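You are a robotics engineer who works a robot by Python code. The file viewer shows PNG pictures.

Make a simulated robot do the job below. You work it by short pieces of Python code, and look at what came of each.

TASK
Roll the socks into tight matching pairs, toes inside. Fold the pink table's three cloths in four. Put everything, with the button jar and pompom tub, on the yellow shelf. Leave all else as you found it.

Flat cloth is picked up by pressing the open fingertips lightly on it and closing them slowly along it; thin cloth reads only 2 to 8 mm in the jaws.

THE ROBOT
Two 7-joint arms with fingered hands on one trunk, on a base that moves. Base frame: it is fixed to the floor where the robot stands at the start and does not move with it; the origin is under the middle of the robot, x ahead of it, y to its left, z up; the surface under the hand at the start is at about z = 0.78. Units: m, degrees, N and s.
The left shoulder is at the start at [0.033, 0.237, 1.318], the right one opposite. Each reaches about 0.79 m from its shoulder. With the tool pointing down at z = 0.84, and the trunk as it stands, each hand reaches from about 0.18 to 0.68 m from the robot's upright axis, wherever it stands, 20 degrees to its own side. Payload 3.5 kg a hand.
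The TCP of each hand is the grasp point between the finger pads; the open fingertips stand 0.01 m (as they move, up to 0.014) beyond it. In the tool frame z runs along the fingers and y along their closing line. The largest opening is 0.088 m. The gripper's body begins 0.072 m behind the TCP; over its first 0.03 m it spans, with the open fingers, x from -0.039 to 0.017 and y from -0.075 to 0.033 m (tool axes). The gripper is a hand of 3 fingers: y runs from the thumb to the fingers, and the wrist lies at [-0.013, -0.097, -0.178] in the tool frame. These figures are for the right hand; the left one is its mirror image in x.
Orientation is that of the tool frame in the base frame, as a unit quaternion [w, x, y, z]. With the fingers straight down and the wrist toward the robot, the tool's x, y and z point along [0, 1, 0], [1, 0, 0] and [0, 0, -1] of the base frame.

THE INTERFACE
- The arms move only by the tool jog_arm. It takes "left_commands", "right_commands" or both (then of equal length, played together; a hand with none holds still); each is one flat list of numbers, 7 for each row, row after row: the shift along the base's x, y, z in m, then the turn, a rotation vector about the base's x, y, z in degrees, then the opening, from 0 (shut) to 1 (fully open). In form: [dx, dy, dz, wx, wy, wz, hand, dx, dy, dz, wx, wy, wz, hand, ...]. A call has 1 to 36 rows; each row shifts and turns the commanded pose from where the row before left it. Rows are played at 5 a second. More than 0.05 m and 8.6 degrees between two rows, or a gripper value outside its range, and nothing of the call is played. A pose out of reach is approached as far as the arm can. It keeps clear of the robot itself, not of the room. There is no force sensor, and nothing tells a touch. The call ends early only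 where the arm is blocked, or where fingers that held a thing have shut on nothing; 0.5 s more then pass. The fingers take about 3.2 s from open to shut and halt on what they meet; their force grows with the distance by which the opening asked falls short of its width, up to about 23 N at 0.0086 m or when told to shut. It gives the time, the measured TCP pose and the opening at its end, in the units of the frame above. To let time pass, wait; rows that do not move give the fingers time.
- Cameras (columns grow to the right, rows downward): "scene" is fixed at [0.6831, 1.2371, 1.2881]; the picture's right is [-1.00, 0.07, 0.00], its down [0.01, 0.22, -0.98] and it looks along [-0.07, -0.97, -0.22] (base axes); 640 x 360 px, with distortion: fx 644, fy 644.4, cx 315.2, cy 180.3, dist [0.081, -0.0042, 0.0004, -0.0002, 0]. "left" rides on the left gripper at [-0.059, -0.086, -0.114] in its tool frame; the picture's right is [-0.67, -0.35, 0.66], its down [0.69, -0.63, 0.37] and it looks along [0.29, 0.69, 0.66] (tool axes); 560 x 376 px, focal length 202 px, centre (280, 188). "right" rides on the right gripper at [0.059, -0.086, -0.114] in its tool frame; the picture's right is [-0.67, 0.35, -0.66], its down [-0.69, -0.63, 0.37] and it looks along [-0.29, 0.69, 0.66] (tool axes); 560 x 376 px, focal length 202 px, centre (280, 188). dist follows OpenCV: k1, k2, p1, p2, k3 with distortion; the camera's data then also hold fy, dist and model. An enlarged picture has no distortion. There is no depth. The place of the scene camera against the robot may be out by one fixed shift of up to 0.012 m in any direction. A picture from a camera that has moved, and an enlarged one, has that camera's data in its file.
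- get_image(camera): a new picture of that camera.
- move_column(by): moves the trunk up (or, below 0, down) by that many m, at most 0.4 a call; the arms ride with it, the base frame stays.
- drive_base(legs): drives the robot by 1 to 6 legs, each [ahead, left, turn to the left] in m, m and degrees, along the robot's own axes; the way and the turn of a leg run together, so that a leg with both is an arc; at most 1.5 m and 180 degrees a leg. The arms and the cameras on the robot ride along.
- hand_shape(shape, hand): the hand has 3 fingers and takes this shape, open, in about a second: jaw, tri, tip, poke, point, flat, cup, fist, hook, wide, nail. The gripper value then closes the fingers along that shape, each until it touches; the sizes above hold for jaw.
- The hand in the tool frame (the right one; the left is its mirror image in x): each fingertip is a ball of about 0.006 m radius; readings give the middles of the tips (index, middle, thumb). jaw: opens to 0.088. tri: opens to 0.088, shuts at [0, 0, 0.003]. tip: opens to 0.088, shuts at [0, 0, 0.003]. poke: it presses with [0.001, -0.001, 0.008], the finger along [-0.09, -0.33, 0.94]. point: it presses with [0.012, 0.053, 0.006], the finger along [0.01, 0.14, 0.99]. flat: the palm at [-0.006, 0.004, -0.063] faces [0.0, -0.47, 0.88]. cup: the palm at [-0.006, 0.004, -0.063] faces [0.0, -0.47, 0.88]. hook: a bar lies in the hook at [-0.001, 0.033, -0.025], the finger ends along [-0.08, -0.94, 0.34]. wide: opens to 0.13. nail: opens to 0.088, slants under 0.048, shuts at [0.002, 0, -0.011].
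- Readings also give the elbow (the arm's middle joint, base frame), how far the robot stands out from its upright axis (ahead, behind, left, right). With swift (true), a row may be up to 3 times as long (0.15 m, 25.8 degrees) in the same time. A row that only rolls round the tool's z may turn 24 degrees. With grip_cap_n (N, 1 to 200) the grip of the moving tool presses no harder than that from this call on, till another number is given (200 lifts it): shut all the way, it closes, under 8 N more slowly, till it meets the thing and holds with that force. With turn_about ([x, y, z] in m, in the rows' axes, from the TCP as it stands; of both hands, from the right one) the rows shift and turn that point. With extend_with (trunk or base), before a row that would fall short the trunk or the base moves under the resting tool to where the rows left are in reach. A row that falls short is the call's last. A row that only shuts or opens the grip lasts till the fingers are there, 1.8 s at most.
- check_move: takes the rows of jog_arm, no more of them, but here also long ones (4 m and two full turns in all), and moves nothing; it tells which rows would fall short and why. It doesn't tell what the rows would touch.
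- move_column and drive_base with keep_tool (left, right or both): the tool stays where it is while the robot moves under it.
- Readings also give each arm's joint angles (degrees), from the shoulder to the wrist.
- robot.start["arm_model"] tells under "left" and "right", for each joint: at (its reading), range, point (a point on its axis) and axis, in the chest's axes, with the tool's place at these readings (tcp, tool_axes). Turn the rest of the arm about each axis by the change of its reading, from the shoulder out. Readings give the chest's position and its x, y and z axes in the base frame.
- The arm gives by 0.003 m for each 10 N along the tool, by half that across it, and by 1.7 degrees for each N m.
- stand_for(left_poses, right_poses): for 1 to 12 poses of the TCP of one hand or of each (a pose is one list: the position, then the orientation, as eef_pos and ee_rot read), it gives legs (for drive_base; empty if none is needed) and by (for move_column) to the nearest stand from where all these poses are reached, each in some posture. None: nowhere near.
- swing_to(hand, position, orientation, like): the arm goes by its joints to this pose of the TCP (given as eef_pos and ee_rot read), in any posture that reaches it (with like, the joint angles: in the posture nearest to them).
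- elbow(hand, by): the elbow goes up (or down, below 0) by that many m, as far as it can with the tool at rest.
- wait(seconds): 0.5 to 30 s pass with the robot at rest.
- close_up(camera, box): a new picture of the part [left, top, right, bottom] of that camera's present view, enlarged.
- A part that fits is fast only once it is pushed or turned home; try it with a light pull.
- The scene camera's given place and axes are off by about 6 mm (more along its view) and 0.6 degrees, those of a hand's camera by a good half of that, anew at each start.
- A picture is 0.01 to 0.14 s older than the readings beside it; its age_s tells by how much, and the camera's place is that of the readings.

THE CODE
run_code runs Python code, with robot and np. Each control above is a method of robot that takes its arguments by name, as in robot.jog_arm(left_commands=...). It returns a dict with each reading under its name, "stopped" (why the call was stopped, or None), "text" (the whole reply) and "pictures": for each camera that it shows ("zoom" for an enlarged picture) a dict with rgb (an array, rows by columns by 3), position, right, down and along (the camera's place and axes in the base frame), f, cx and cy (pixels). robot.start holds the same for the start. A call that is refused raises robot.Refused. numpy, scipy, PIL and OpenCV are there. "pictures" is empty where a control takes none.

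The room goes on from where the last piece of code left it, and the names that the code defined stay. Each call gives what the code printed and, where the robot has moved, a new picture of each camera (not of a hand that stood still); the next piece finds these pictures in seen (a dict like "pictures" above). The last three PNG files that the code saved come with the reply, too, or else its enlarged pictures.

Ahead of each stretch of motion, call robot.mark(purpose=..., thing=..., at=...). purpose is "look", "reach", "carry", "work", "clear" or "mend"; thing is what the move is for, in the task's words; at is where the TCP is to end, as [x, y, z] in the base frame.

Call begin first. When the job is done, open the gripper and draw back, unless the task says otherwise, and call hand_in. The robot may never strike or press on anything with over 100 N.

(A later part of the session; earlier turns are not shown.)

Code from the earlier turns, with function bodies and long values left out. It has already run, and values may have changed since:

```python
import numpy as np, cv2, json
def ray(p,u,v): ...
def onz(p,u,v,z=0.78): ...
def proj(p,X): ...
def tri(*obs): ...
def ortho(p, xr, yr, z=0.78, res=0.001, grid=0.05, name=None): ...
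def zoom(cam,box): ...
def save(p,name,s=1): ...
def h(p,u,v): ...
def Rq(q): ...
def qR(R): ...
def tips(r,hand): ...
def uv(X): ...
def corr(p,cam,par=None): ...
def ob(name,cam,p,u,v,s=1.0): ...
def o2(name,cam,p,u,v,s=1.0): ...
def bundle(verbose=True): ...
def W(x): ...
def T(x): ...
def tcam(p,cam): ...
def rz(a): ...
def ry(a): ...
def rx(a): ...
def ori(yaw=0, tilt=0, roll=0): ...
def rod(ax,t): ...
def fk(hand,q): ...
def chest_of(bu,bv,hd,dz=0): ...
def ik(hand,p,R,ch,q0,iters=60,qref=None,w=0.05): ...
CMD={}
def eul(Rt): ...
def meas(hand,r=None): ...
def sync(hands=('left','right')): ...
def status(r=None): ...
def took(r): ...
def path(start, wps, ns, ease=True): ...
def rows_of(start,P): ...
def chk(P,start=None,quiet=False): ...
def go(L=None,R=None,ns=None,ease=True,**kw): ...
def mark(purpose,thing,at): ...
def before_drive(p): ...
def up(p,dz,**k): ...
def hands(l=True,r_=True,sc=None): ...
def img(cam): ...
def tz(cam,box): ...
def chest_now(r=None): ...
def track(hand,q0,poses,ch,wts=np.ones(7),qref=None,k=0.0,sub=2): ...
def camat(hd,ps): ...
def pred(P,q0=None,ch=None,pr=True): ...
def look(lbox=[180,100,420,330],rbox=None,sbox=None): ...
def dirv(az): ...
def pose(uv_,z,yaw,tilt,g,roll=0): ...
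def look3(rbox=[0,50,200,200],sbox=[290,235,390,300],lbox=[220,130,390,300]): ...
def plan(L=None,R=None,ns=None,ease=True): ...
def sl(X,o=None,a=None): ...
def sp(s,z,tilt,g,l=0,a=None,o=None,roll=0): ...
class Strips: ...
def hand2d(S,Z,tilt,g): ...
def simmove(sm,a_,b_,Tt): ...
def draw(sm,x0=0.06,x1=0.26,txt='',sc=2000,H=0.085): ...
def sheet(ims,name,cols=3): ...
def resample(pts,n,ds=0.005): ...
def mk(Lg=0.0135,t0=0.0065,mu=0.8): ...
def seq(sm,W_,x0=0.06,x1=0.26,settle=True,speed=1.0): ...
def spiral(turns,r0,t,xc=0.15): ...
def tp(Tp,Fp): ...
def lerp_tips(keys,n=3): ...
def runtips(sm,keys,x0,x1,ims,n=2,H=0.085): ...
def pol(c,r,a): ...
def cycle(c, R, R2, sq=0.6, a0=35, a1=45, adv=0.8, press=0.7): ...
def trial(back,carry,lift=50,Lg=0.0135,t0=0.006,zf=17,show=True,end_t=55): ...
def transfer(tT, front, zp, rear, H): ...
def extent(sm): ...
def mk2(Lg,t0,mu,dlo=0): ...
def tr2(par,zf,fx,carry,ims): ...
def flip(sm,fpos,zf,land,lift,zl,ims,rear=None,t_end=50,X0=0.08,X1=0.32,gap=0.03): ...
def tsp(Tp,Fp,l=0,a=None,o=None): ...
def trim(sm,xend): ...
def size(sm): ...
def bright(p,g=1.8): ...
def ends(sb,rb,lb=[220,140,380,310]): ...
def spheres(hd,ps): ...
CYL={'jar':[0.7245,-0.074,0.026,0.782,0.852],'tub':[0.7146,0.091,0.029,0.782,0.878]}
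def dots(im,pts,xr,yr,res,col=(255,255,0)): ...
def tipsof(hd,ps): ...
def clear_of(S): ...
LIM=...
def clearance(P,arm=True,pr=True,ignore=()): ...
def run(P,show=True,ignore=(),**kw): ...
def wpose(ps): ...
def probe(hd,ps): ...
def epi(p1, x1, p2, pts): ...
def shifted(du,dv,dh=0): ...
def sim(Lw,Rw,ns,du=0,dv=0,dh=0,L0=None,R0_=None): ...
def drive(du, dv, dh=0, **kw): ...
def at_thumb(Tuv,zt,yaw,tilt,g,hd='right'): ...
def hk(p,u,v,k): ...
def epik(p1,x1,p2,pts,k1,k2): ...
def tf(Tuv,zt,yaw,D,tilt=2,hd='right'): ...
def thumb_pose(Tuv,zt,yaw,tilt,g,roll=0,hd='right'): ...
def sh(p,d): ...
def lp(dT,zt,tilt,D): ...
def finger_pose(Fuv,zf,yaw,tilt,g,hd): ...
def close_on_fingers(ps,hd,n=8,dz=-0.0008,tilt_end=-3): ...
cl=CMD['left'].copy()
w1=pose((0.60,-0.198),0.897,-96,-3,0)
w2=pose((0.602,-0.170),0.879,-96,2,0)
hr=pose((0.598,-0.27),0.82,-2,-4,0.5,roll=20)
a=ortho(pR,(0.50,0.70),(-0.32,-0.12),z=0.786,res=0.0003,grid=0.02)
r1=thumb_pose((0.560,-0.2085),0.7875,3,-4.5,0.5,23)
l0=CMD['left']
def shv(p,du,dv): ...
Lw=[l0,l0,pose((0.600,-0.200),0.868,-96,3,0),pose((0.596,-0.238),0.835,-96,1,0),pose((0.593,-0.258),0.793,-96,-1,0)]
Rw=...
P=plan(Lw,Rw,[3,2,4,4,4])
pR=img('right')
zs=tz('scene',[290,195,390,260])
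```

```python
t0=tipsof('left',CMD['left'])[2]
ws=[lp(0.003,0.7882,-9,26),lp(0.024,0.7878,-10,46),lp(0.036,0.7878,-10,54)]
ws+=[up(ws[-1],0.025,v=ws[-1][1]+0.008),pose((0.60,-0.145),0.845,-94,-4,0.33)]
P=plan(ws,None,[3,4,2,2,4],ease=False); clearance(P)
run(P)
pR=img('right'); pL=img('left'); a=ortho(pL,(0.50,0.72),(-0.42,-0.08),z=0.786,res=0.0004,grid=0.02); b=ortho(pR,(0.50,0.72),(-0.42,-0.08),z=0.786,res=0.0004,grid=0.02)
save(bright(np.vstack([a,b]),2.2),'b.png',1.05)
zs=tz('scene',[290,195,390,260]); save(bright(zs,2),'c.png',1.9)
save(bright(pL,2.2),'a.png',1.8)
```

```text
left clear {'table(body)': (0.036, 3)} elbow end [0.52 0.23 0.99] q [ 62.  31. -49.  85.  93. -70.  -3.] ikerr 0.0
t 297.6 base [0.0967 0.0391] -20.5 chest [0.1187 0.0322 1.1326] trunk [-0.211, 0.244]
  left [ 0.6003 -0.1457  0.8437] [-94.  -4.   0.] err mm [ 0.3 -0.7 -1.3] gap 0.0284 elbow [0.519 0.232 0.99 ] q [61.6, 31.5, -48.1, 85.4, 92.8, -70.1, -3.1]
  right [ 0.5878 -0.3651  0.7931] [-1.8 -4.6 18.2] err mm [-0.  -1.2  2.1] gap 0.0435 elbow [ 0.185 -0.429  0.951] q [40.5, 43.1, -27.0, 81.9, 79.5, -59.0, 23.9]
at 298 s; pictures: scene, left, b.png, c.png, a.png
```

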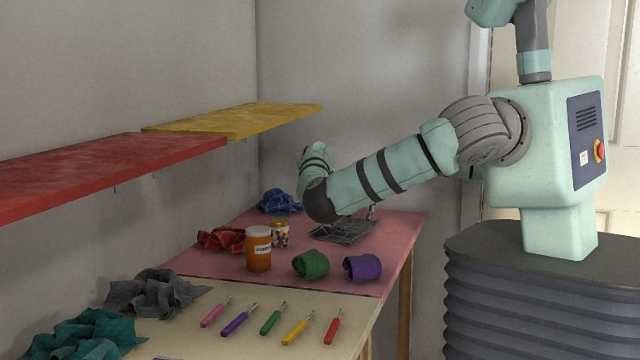

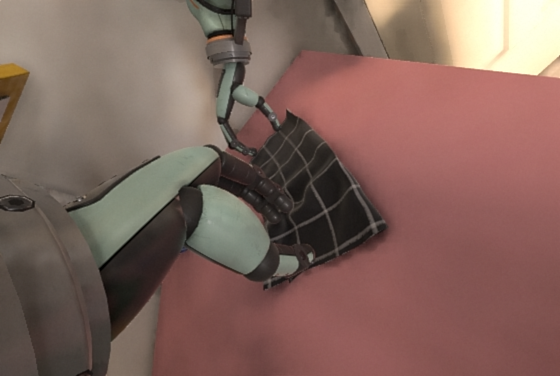

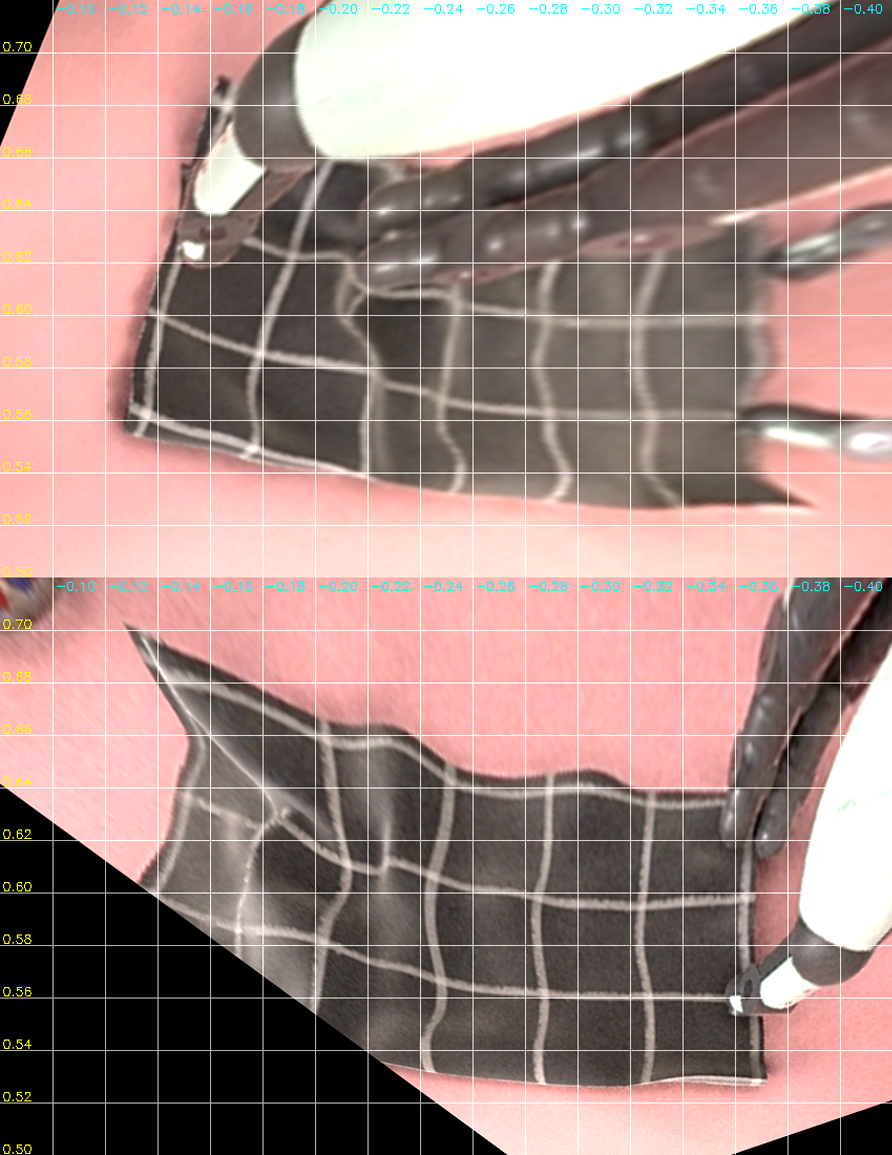

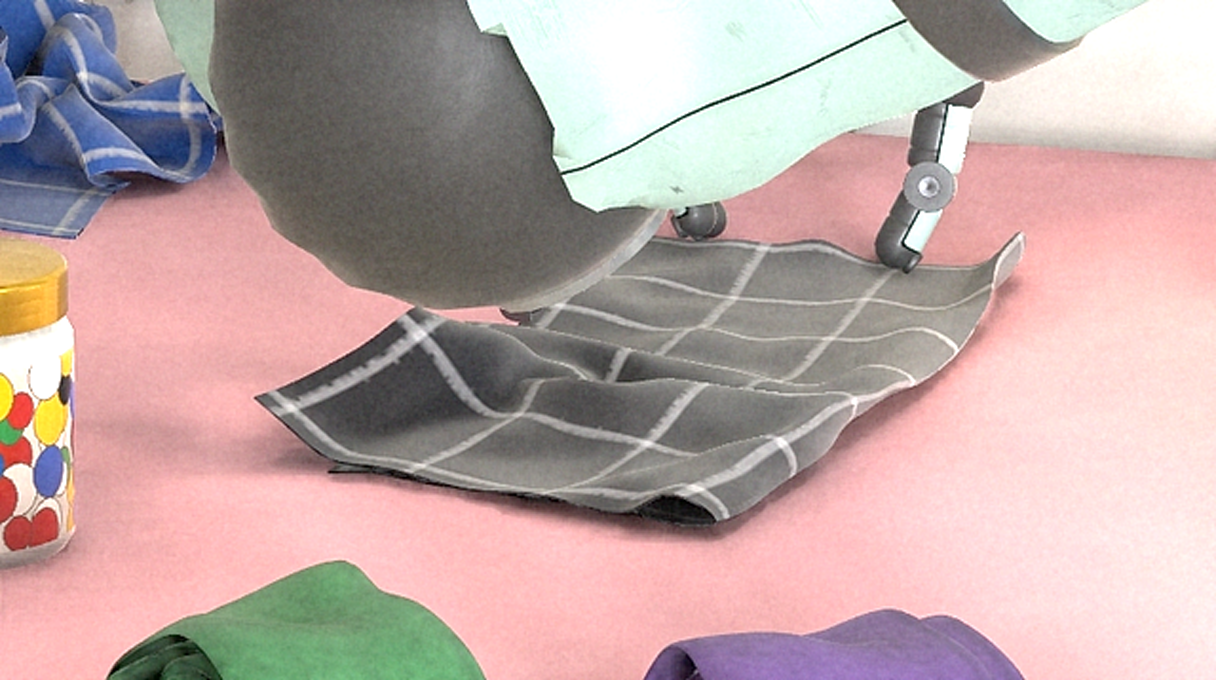

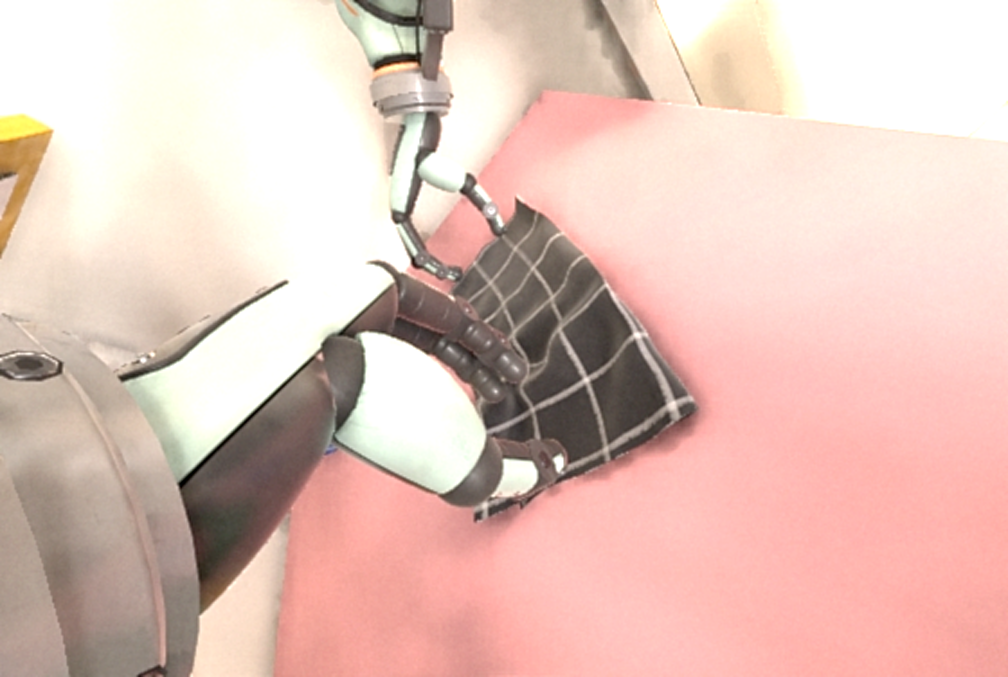

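```python
zl=tz('left',[250,205,400,305]); save(bright(zl,2.4),'a.png',2)
zs=tz('scene',[308,225,354,251]); save(bright(zs,2.2),'b.png',1.9)
for x in [(1000,190),(800,300),(650,385),(550,440)]: print(x,onz(*h(zl,*x),0.784))
```

```text
(1000, 190) [ 0.5594 -0.1276  0.784 ]
(800, 300) [ 0.5832 -0.133   0.784 ]
(650, 385) [ 0.6031 -0.1373  0.784 ]
(550, 440) [ 0.6174 -0.1405  0.784 ]
at 298 s; pictures: a.png, b.png
```

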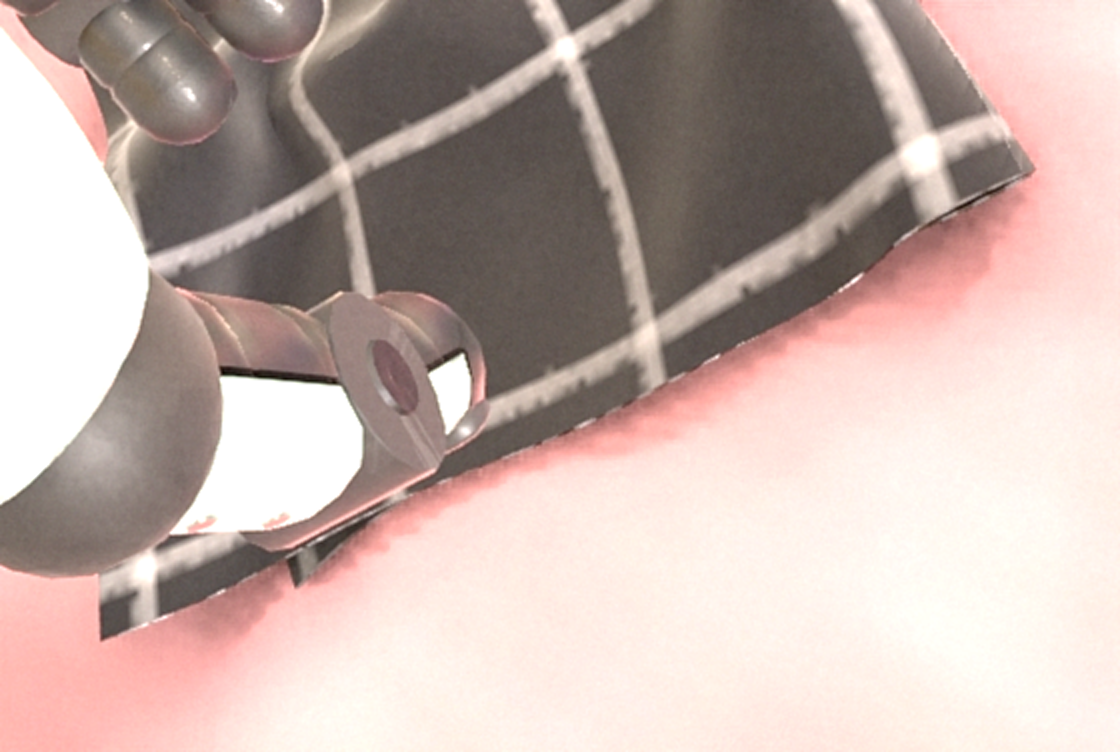

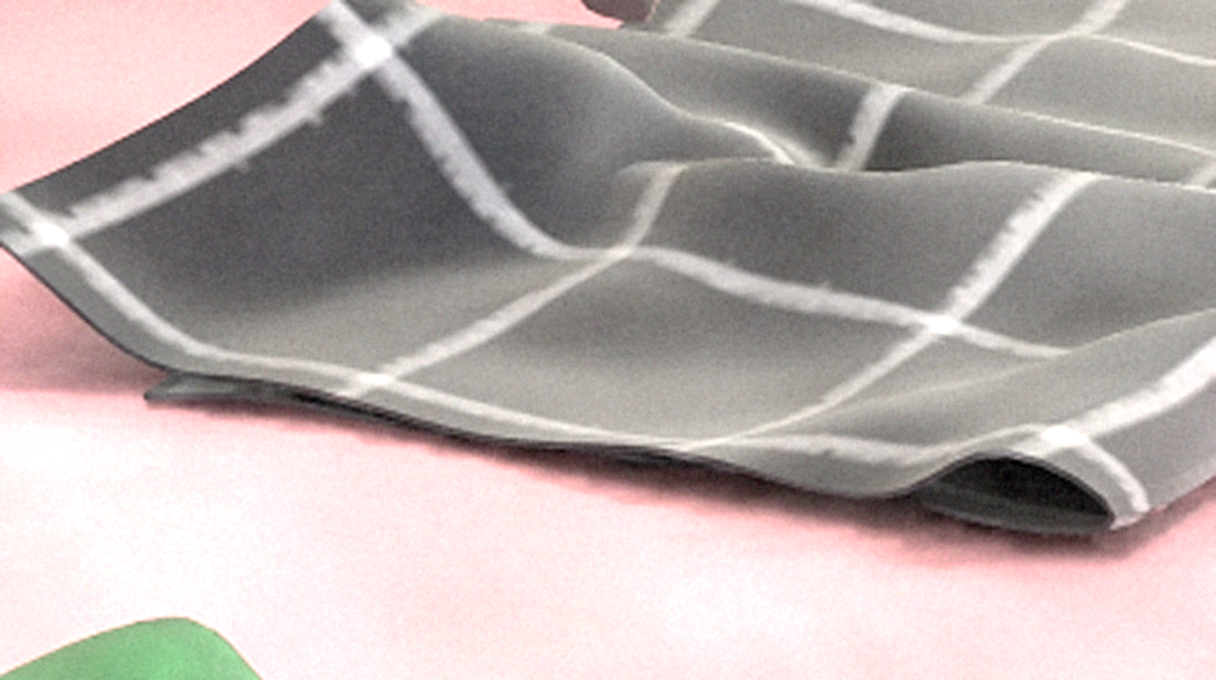

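```python
o0=np.array([0.603,-0.1368]); az=-102
F=(27,6.2)
a0=tsp((-15,26),(27,26)); a1=tsp((-13,5.0),F)
arc=[tsp(x,F) for x in [(-3,5.2),(-1.5,9.5),(1.5,14)]]
print(np.round([a0,a1]+arc,3))
mark('reach','black cloth',a1)
P=plan([a0,a1],None,[3,3]); clearance(P)
run(P,grip_cap_n=9,show=False)
run(plan(arc,None,[3,2,2],ease=False))
zs3=tz('scene',[308,220,354,250]); save(bright(zs3,2.2),'b.png',1.7)
zl3=tz('left',[250,170,390,290]); save(bright(zl3,2.2),'c.png',1.8)
```

```text
[[   0.602   -0.143    0.81  -102.       0.       0.       0.341]
 [   0.602   -0.144    0.79  -102.      -1.718    0.       0.318]
 [   0.601   -0.148    0.79  -102.      -1.909    0.       0.205]
 [   0.6     -0.15     0.792 -102.       6.605    0.       0.19 ]
 [   0.6     -0.151    0.794 -102.      17.008    0.       0.167]]
left clear {'table(body)': (0.038, 5)} elbow end [0.51 0.21 0.97] q [ 60.  26. -49.  74.  97. -71. -20.] ikerr 0.0
t 301.2 base [0.0967 0.0392] -20.5 chest [0.1186 0.0317 1.1326] trunk [-0.211, 0.244]
  left [ 0.5998 -0.152   0.7931] [-102.1   17.    -0. ] err mm [-0.1 -0.6 -1.4] gap 0.0127 elbow [0.518 0.155 1.013] q [71.6, 20.5, -58.5, 66.1, 96.4, -84.4, -4.7]
  right [ 0.5874 -0.3653  0.7929] [-1.8 -4.6 18.2] err mm [-0.4 -1.5  1.9] gap 0.0435 elbow [ 0.185 -0.429  0.951] q [40.5, 43.1, -27.0, 81.9, 79.5, -59.0, 23.9]
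at 301 s; pictures: scene, left, b.png, c.png
```

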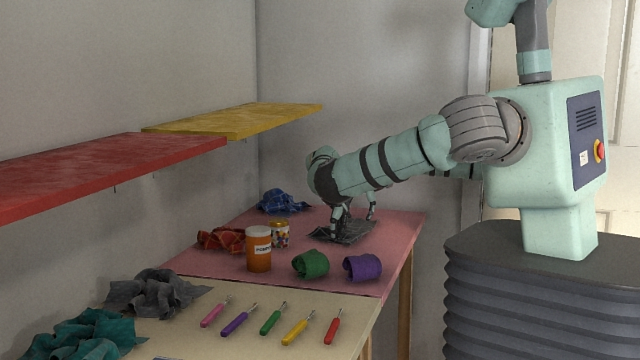

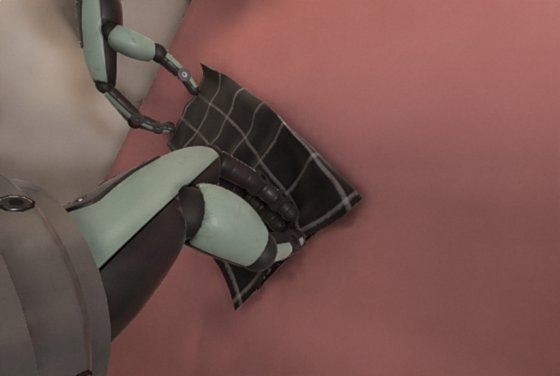

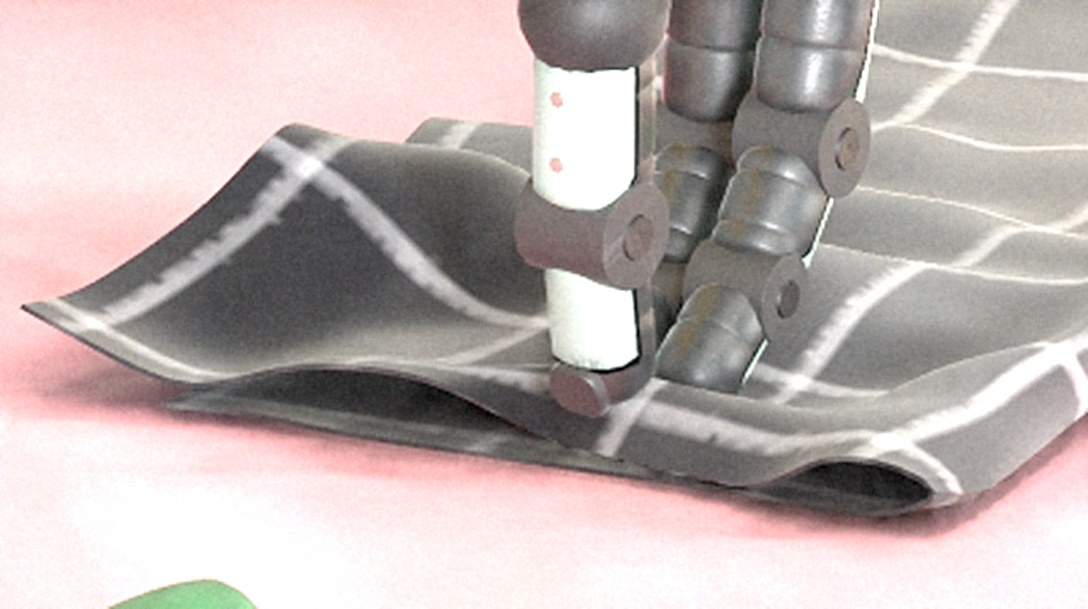

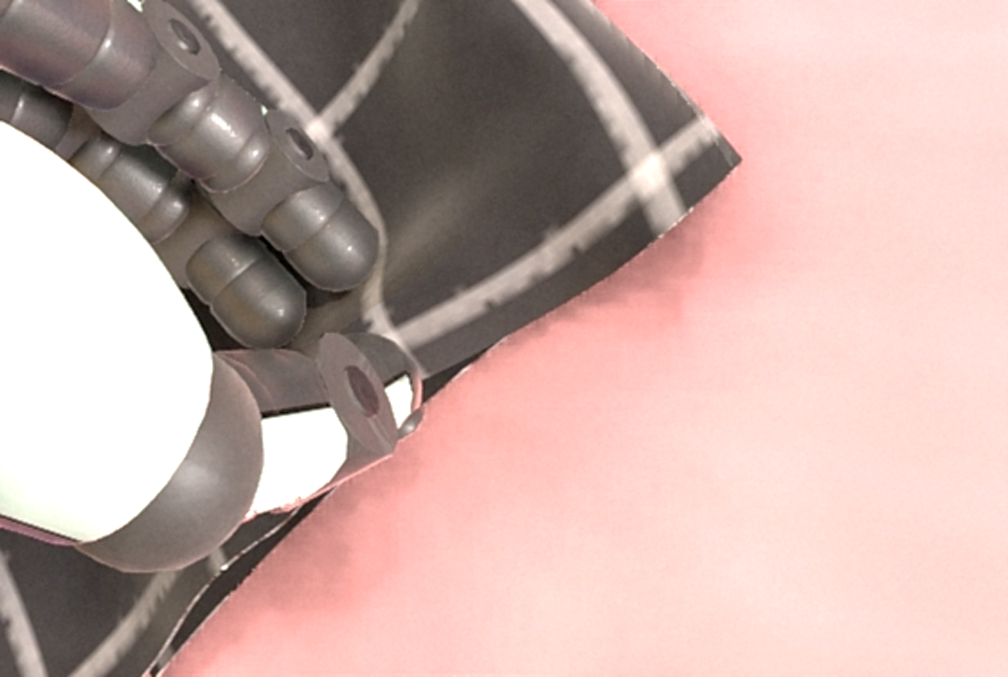

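```python
F=(41,5.6)
b0=tsp((-10,17),(36,17)); b1=tsp((-10,4.6),F)
cs=[tsp((x,4.6),F) for x in (-2,6,14,21,26)]+[tsp((29,4.9),F)]; cs[-1][6]=0
for c_ in cs: c_[4]=max(c_[4],-3)
mark('work','black cloth',cs[-1])
rr=CMD['right']; R1=up(rr,0.03,v=-0.372); R2=pose((0.66,-0.41),0.865,-16,-4,0.45)
P=plan([b0,b1]+cs+[cs[-1]],[rr,rr,rr,R1,up(R1,0.015,u=0.60,v=-0.38,roll=12,yaw=-8),up(R2,0,u=0.63,v=-0.395,roll=6),R2,R2,R2],[2,2,2,2,2,2,1,1,2],ease=False); clearance(P)
run(P,grip_cap_n=9)
zs3=tz('scene',[308,220,364,255]); save(bright(zs3,2.2),'b.png',1.7)
zl3=tz('left',[220,140,420,330]); save(bright(zl3,2.2),'c.png',1.8)
```

```text
left clear {'table(body)': (0.037, 11)} elbow end [0.51 0.19 0.97] q [ 62.  22. -49.  70.  96. -69. -21.] ikerr 0.0
right clear {'wallR': (0.02, 11), 'table(body)': (0.036, 0)} elbow end [ 0.27 -0.42  1.  ] q [ 59.  39. -34.  73.  59. -74.  49.] ikerr 0.0
t 305.2 base [0.0967 0.0391] -20.5 chest [0.1194 0.0321 1.1326] trunk [-0.211, 0.244]
  left [ 0.5965 -0.1717  0.7896] [-102.1   -2.7    0.2] err mm [ 0.8 -0.8 -0.1] gap 0.0103 elbow [0.504 0.19  0.974] q [61.7, 22.5, -49.3, 70.6, 95.6, -69.3, -20.1]
  right [ 0.6595 -0.41    0.8657] [-16.1  -4.    0.3] err mm [-0.5  0.   0.7] gap 0.0383 elbow [ 0.264 -0.416  1.003] q [58.6, 39.7, -33.2, 74.0, 59.1, -75.1, 50.0]
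at 305 s; pictures: scene, right, left, b.png, c.png
```

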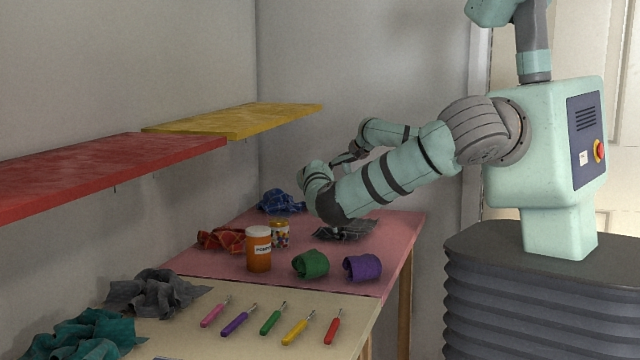

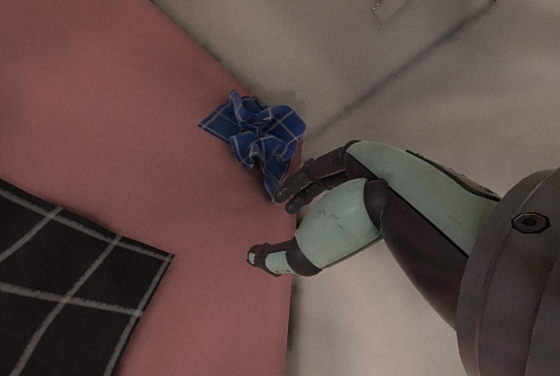

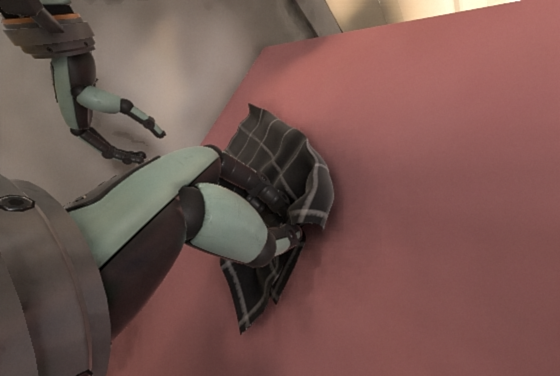

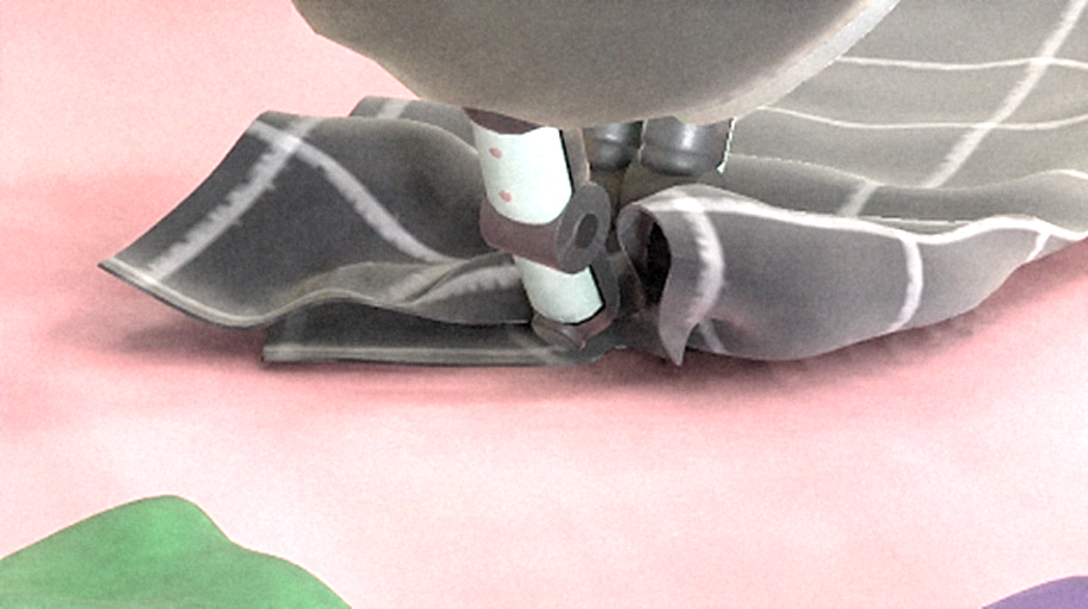

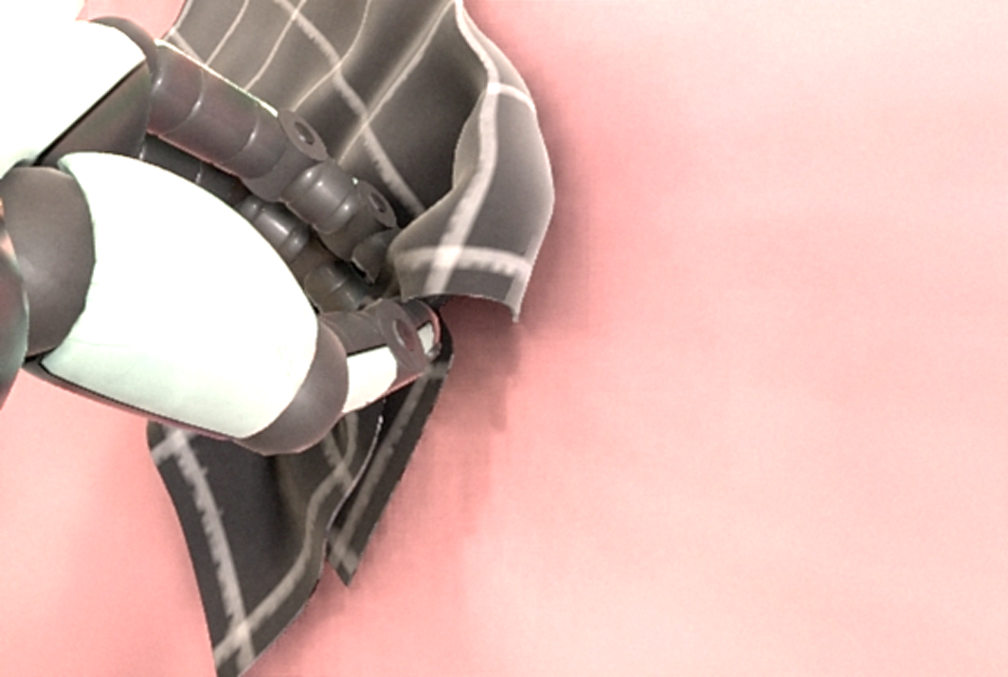

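```python
w1=pose((0.597,-0.165),0.82,-102,-3,0); w2=pose((0.598,-0.085),0.868,-97,-3,0); w3=pose((0.602,0.03),0.878,-92,-3,0)
P=plan([w1,w2,w3],None,[3,4,5]); clearance(P)
mark('work','black cloth',w3)
run(P)
pL=img('left'); save(bright(pL,2.2),'a.png',1.8)
zs=tz('scene',[270,180,400,290]); save(bright(zs,2),'c.png',1.8)
a=ortho(pL,(0.50,0.72),(-0.22,0.08),z=0.786,res=0.0004,grid=0.02); save(bright(a,2.2),'b.png',1.2)
```

```text
left clear {'green': (0.04, 11), 'table(body)': (0.044, 0)} elbow end [0.49 0.39 1.02] q [ 47.  60. -37. 109. 107. -72.  -7.] ikerr 0.0
t 308.8 base [0.0967 0.0392] -20.5 chest [0.1195 0.0329 1.1326] trunk [-0.211, 0.244]
  left [0.6025 0.0297 0.8767] [-92.2  -2.9  -0.3] err mm [ 0.5 -0.3 -1.3] gap 0.0097 elbow [0.488 0.392 1.025] q [47.1, 60.2, -37.7, 108.6, 107.5, -71.9, -6.9]
  right [ 0.6596 -0.4094  0.8658] [-16.1  -3.9   0.2] err mm [-0.4  0.6  0.8] gap 0.0383 elbow [ 0.264 -0.416  1.003] q [58.6, 39.7, -33.2, 73.9, 59.1, -75.0, 49.9]
at 309 s; pictures: scene, left, a.png, c.png, b.png
```

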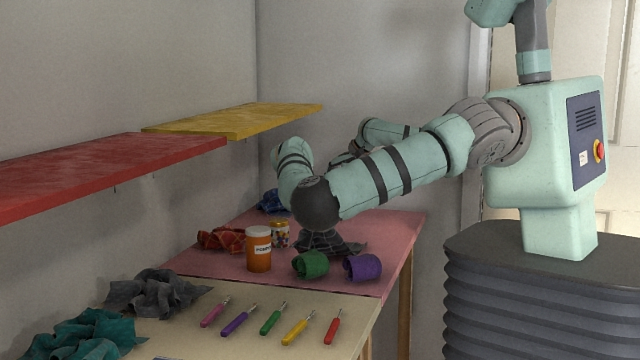

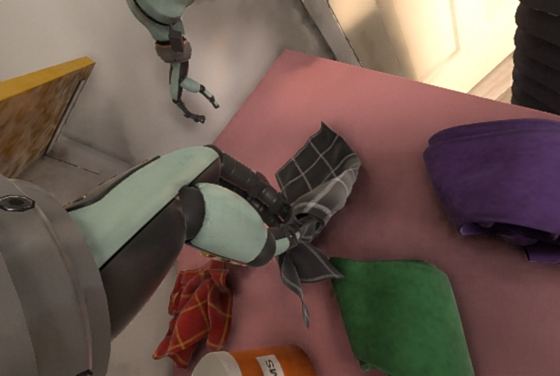

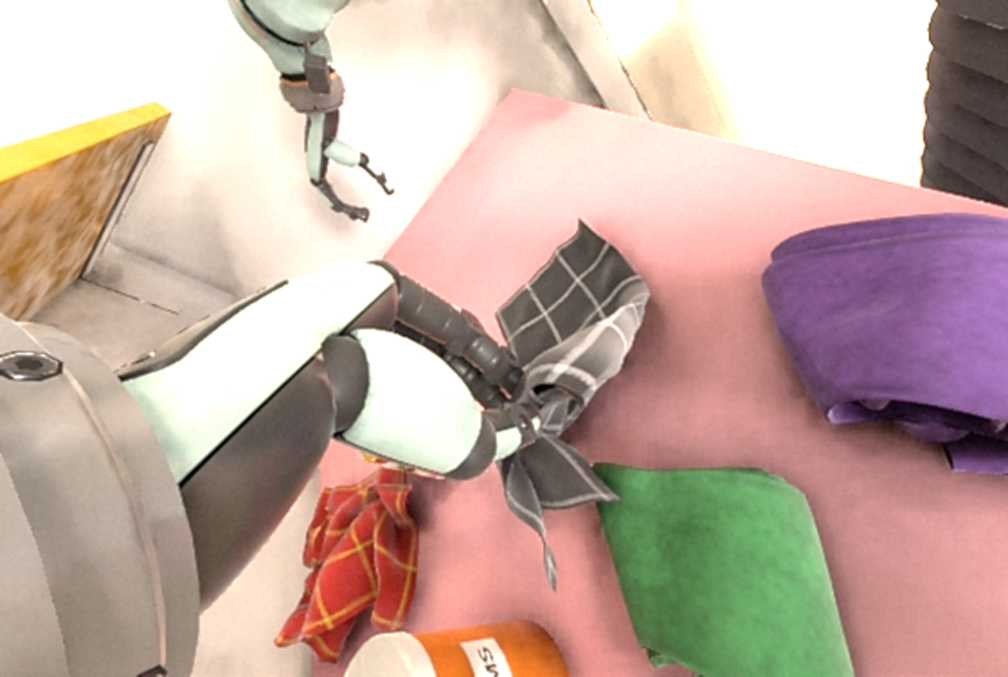

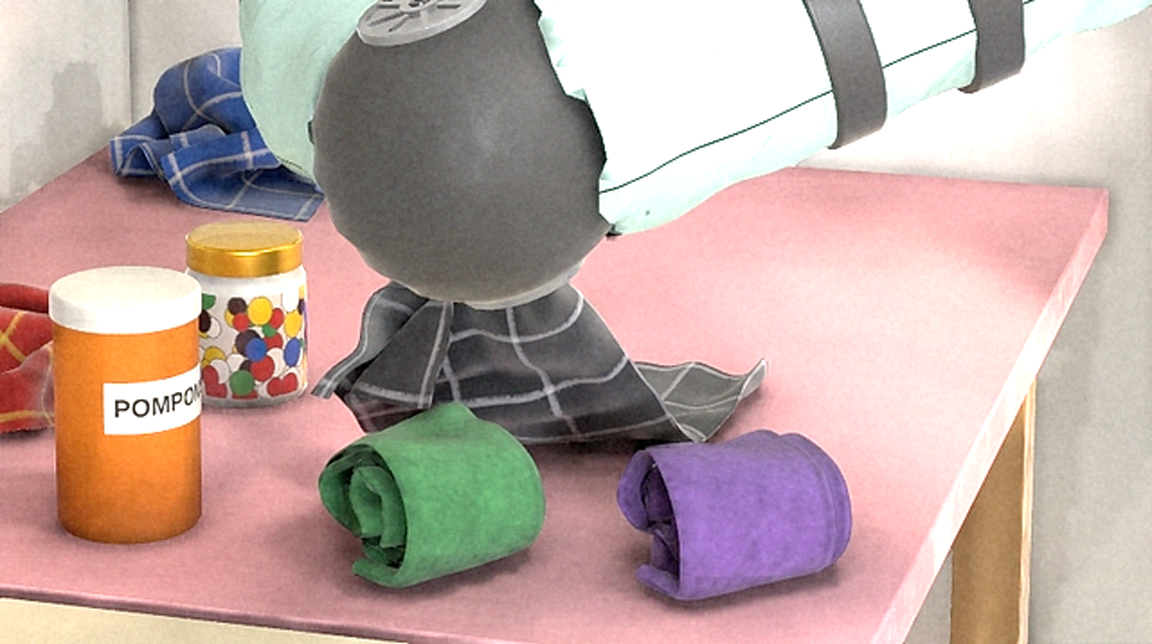

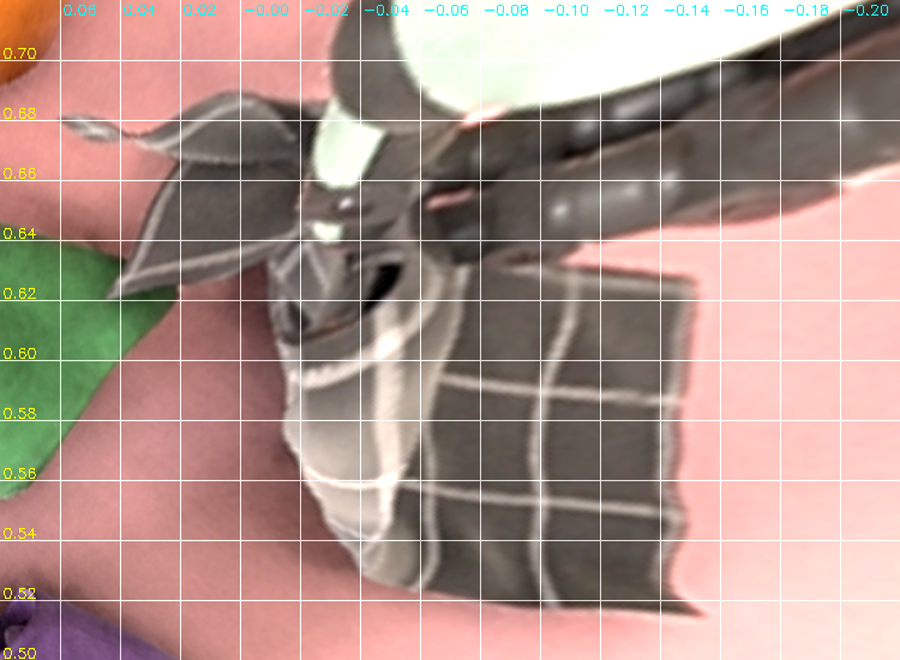

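```python
w1=pose((0.606,-0.01),0.95,-92,-3,0); w2=pose((0.61,-0.012),1.012,-90,-3,0)
P=plan([w1,w2],None,[4,3]); clearance(P)
run(P)
r=took(robot.wait(seconds=0.5))
pL=img('left'); save(bright(pL,2.2),'a.png',1.6)
zs=tz('scene',[260,130,410,290]); save(bright(zs,2),'c.png',1.9)
```

```text
left clear {} elbow end [0.53 0.35 1.1 ] q [ 68.  61. -39. 107. 118. -82.  10.] ikerr 0.0
t 310.5 base [0.0967 0.0391] -20.5 chest [0.1196 0.0326 1.1326] trunk [-0.211, 0.244]
  left [ 0.6102 -0.0132  1.0111] [-90.   -2.9  -0.2] err mm [ 0.2 -1.2 -0.9] gap 0.0097 elbow [0.53  0.353 1.099] q [68.6, 61.2, -39.7, 107.2, 118.6, -81.8, 10.1]
  right [ 0.6596 -0.4096  0.8656] [-16.1  -4.    0.3] err mm [-0.4  0.4  0.6] gap 0.0383 elbow [ 0.264 -0.416  1.003] q [58.5, 39.7, -33.2, 74.0, 59.1, -75.0, 50.0]
at 312 s; pictures: scene, left, a.png, c.png
```

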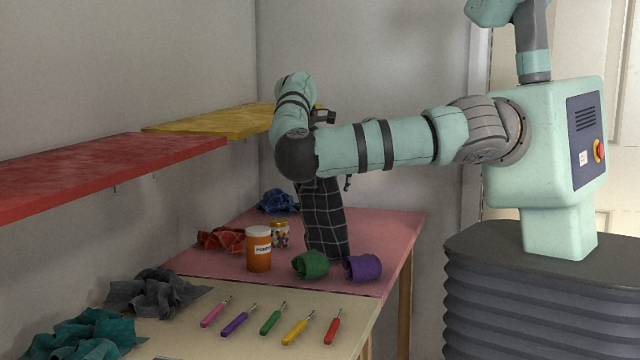

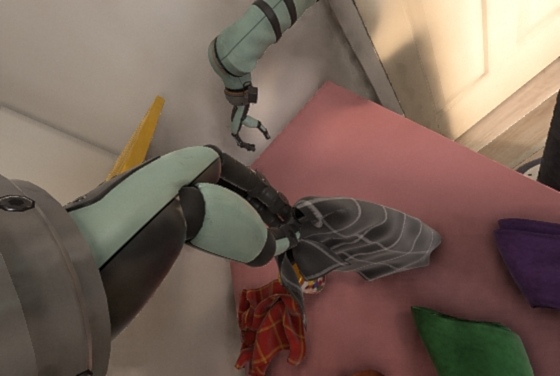

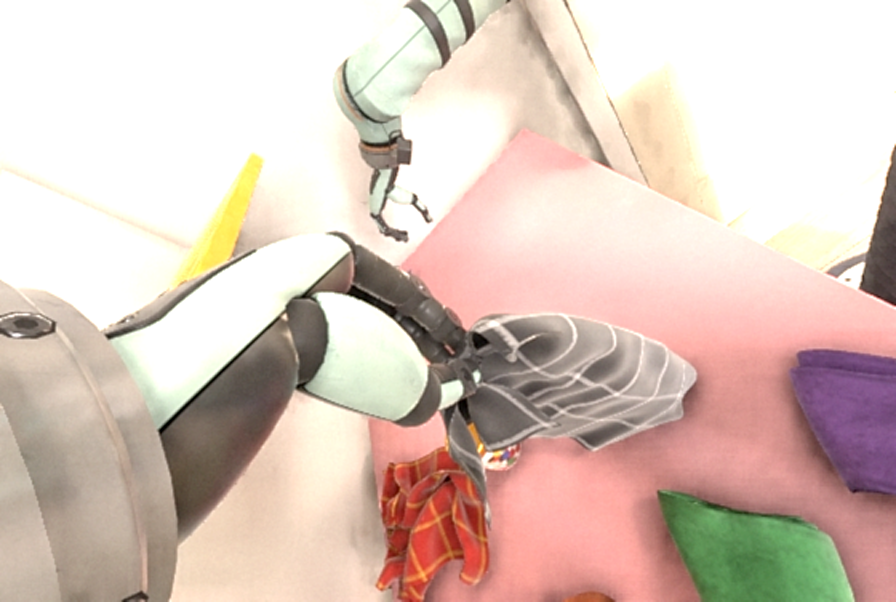

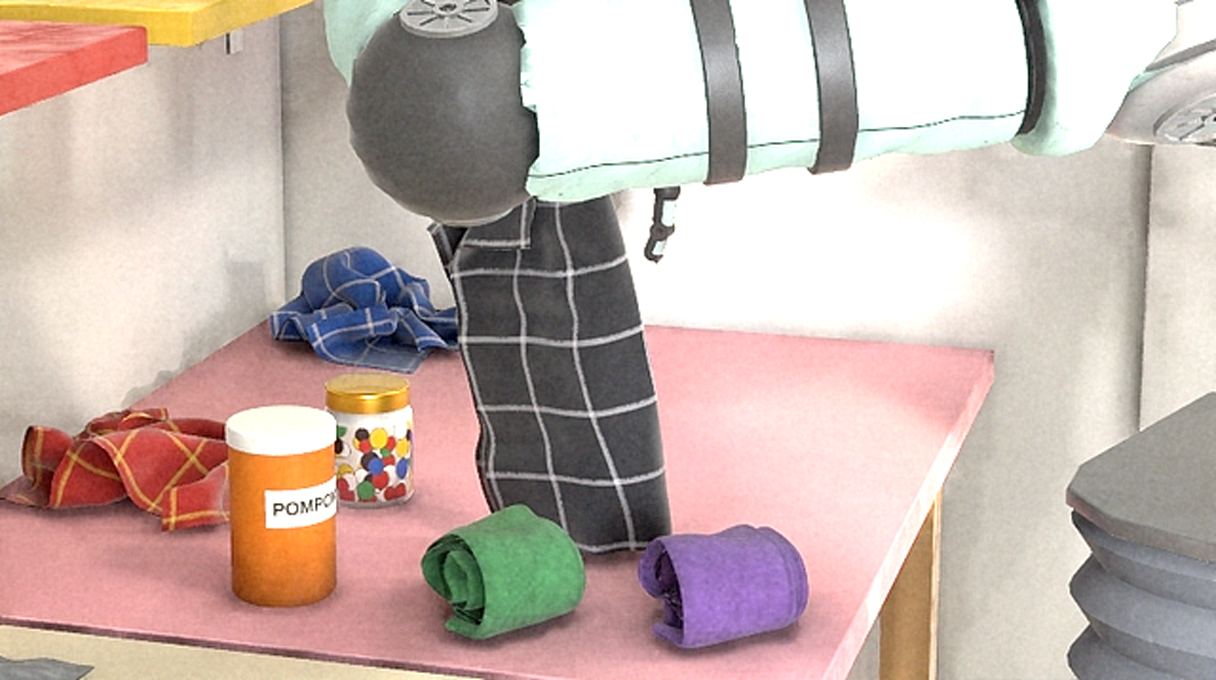

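```python
import inspect
status()
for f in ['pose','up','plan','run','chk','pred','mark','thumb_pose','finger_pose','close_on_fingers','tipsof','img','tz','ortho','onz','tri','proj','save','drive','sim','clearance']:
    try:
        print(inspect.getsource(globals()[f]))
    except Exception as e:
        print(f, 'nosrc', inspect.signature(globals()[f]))
print(CYL)
```

```text
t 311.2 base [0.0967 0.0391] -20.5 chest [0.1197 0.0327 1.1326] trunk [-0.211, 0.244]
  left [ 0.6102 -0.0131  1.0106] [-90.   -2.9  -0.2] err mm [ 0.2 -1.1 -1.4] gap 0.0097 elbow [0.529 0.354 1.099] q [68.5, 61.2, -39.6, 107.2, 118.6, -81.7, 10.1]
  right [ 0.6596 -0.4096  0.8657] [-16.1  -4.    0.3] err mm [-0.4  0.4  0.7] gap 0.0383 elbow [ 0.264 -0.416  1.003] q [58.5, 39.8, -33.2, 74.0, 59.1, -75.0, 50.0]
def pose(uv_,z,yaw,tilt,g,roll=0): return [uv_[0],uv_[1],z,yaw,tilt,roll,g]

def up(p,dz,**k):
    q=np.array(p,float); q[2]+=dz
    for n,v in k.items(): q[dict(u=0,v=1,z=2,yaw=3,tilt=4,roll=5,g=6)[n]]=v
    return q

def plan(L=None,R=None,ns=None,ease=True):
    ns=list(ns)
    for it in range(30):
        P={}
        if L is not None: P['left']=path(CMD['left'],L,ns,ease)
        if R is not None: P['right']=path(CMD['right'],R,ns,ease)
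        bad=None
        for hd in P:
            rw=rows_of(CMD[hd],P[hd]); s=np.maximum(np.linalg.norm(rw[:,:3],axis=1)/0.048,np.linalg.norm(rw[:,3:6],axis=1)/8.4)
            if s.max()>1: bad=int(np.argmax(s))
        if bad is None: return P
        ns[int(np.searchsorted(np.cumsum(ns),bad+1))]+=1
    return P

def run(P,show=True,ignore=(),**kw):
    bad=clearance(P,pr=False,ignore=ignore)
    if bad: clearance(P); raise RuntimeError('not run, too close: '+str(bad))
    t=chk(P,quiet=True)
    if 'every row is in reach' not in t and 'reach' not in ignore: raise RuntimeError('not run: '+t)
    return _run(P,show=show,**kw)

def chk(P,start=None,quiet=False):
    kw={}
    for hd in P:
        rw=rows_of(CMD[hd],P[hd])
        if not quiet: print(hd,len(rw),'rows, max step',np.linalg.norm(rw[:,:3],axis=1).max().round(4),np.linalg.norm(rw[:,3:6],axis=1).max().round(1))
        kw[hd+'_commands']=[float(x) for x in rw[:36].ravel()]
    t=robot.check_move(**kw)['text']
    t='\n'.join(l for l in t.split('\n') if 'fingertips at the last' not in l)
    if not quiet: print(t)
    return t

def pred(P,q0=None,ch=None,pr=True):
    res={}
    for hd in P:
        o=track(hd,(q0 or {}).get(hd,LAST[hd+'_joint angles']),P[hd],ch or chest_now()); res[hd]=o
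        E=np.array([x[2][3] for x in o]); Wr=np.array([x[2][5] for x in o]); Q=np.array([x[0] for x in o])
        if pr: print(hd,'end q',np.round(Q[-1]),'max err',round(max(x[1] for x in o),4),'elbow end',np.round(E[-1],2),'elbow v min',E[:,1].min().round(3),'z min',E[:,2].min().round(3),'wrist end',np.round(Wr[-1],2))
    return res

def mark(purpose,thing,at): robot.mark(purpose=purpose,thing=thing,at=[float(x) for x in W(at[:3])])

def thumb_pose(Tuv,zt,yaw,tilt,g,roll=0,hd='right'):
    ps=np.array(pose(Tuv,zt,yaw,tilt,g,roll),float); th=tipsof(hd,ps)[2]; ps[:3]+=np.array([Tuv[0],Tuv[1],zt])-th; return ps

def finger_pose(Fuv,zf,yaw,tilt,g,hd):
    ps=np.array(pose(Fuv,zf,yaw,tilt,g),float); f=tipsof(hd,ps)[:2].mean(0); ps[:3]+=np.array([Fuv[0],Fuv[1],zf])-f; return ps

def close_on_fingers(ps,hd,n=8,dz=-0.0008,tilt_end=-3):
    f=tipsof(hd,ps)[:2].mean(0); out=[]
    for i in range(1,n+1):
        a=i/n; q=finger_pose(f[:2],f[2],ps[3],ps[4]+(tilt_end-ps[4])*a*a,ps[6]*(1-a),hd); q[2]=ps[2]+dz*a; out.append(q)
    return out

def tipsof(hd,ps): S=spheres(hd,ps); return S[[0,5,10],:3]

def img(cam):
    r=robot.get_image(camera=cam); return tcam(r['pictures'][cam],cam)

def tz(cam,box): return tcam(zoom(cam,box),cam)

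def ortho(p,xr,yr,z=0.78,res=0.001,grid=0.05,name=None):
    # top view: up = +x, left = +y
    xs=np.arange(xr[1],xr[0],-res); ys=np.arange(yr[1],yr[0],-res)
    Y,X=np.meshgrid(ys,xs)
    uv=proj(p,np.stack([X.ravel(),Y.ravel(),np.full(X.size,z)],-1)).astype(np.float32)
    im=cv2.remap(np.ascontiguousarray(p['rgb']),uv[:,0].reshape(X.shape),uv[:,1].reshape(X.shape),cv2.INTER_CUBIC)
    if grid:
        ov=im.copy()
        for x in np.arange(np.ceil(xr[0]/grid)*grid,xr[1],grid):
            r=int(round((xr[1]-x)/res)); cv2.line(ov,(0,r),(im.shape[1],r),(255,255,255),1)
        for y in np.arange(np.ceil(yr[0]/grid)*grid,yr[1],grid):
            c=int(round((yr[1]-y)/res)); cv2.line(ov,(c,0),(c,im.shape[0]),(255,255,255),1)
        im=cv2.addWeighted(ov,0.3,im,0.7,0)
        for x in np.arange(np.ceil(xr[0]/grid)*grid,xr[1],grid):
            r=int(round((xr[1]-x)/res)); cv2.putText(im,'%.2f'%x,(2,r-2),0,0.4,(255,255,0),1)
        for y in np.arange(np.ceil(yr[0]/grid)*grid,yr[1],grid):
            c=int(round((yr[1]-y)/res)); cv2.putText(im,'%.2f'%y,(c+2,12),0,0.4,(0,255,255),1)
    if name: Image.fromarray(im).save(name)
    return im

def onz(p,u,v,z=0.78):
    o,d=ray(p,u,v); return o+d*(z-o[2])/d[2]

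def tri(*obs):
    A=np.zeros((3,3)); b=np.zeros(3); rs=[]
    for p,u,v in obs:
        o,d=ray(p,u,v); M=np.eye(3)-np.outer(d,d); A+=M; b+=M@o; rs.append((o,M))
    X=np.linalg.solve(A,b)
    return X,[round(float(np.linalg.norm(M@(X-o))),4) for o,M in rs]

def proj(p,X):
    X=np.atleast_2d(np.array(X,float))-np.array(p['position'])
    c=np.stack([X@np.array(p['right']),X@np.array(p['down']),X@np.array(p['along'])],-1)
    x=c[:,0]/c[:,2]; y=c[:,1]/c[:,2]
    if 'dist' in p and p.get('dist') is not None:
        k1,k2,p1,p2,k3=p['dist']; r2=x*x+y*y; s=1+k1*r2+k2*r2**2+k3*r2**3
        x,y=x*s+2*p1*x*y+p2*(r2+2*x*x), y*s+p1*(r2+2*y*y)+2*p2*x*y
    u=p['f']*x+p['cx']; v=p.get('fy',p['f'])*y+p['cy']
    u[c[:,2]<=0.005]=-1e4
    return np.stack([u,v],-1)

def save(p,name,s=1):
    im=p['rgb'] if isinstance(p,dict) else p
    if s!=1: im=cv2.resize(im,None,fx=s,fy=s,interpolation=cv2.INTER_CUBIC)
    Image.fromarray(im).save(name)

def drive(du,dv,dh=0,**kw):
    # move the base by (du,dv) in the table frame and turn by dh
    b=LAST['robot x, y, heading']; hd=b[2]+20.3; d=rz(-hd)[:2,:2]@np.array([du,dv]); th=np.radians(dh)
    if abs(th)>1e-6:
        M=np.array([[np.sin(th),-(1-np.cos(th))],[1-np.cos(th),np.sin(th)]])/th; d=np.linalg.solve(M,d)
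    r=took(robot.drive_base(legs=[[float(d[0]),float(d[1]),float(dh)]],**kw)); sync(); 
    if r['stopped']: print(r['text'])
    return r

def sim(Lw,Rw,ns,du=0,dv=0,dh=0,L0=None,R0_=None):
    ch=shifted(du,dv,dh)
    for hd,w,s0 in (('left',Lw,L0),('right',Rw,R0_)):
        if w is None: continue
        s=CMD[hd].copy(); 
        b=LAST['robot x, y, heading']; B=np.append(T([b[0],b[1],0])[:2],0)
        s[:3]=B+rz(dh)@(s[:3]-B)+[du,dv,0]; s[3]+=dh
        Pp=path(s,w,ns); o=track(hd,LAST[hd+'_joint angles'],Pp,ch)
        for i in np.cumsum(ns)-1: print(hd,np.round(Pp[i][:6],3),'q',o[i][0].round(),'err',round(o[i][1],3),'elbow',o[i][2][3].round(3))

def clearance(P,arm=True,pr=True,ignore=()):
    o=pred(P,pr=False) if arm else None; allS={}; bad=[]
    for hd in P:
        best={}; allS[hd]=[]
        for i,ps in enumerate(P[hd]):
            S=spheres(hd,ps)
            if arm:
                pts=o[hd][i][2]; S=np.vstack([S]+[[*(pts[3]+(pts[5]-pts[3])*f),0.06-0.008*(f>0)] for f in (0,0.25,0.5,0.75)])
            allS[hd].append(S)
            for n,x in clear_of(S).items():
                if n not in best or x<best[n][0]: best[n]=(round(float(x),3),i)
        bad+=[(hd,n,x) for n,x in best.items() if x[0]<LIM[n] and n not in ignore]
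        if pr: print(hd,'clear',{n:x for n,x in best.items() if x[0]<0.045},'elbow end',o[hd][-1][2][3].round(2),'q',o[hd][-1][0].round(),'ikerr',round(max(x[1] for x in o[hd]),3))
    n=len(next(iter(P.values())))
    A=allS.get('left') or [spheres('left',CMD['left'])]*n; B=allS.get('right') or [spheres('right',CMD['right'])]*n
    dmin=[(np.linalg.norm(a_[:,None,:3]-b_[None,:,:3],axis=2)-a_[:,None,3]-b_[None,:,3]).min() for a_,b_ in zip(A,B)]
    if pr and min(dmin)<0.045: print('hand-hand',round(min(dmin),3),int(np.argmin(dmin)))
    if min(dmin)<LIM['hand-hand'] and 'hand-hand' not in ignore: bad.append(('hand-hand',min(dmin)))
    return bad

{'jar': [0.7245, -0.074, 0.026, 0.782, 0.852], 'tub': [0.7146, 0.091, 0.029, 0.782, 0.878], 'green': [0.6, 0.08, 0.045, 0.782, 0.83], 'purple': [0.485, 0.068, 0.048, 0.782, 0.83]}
at 312 s; pictures: none, as the robot has not moved
```

```python
ps_=img('scene'); pr_=img('right'); pl_=img('left')
z=tz('scene',[200,130,480,340]); save(bright(z,1.5),'a.png')
save(bright(pr_,1.6),'b.png',2); save(bright(pl_,1.6),'c.png',2)
print(LIM)
```

```text
{'wallR': 0.015, 'wallB': 0.012, 'shelf': 0.008, 'shelf(f)': -0.004, 'table(body)': 0.004, 'jar': 0.008, 'tub': 0.008, 'hand-hand': 0.008, 'green': 0.006, 'purple': 0.006}
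at 313 s; pictures: a.png, b.png, c.png
```

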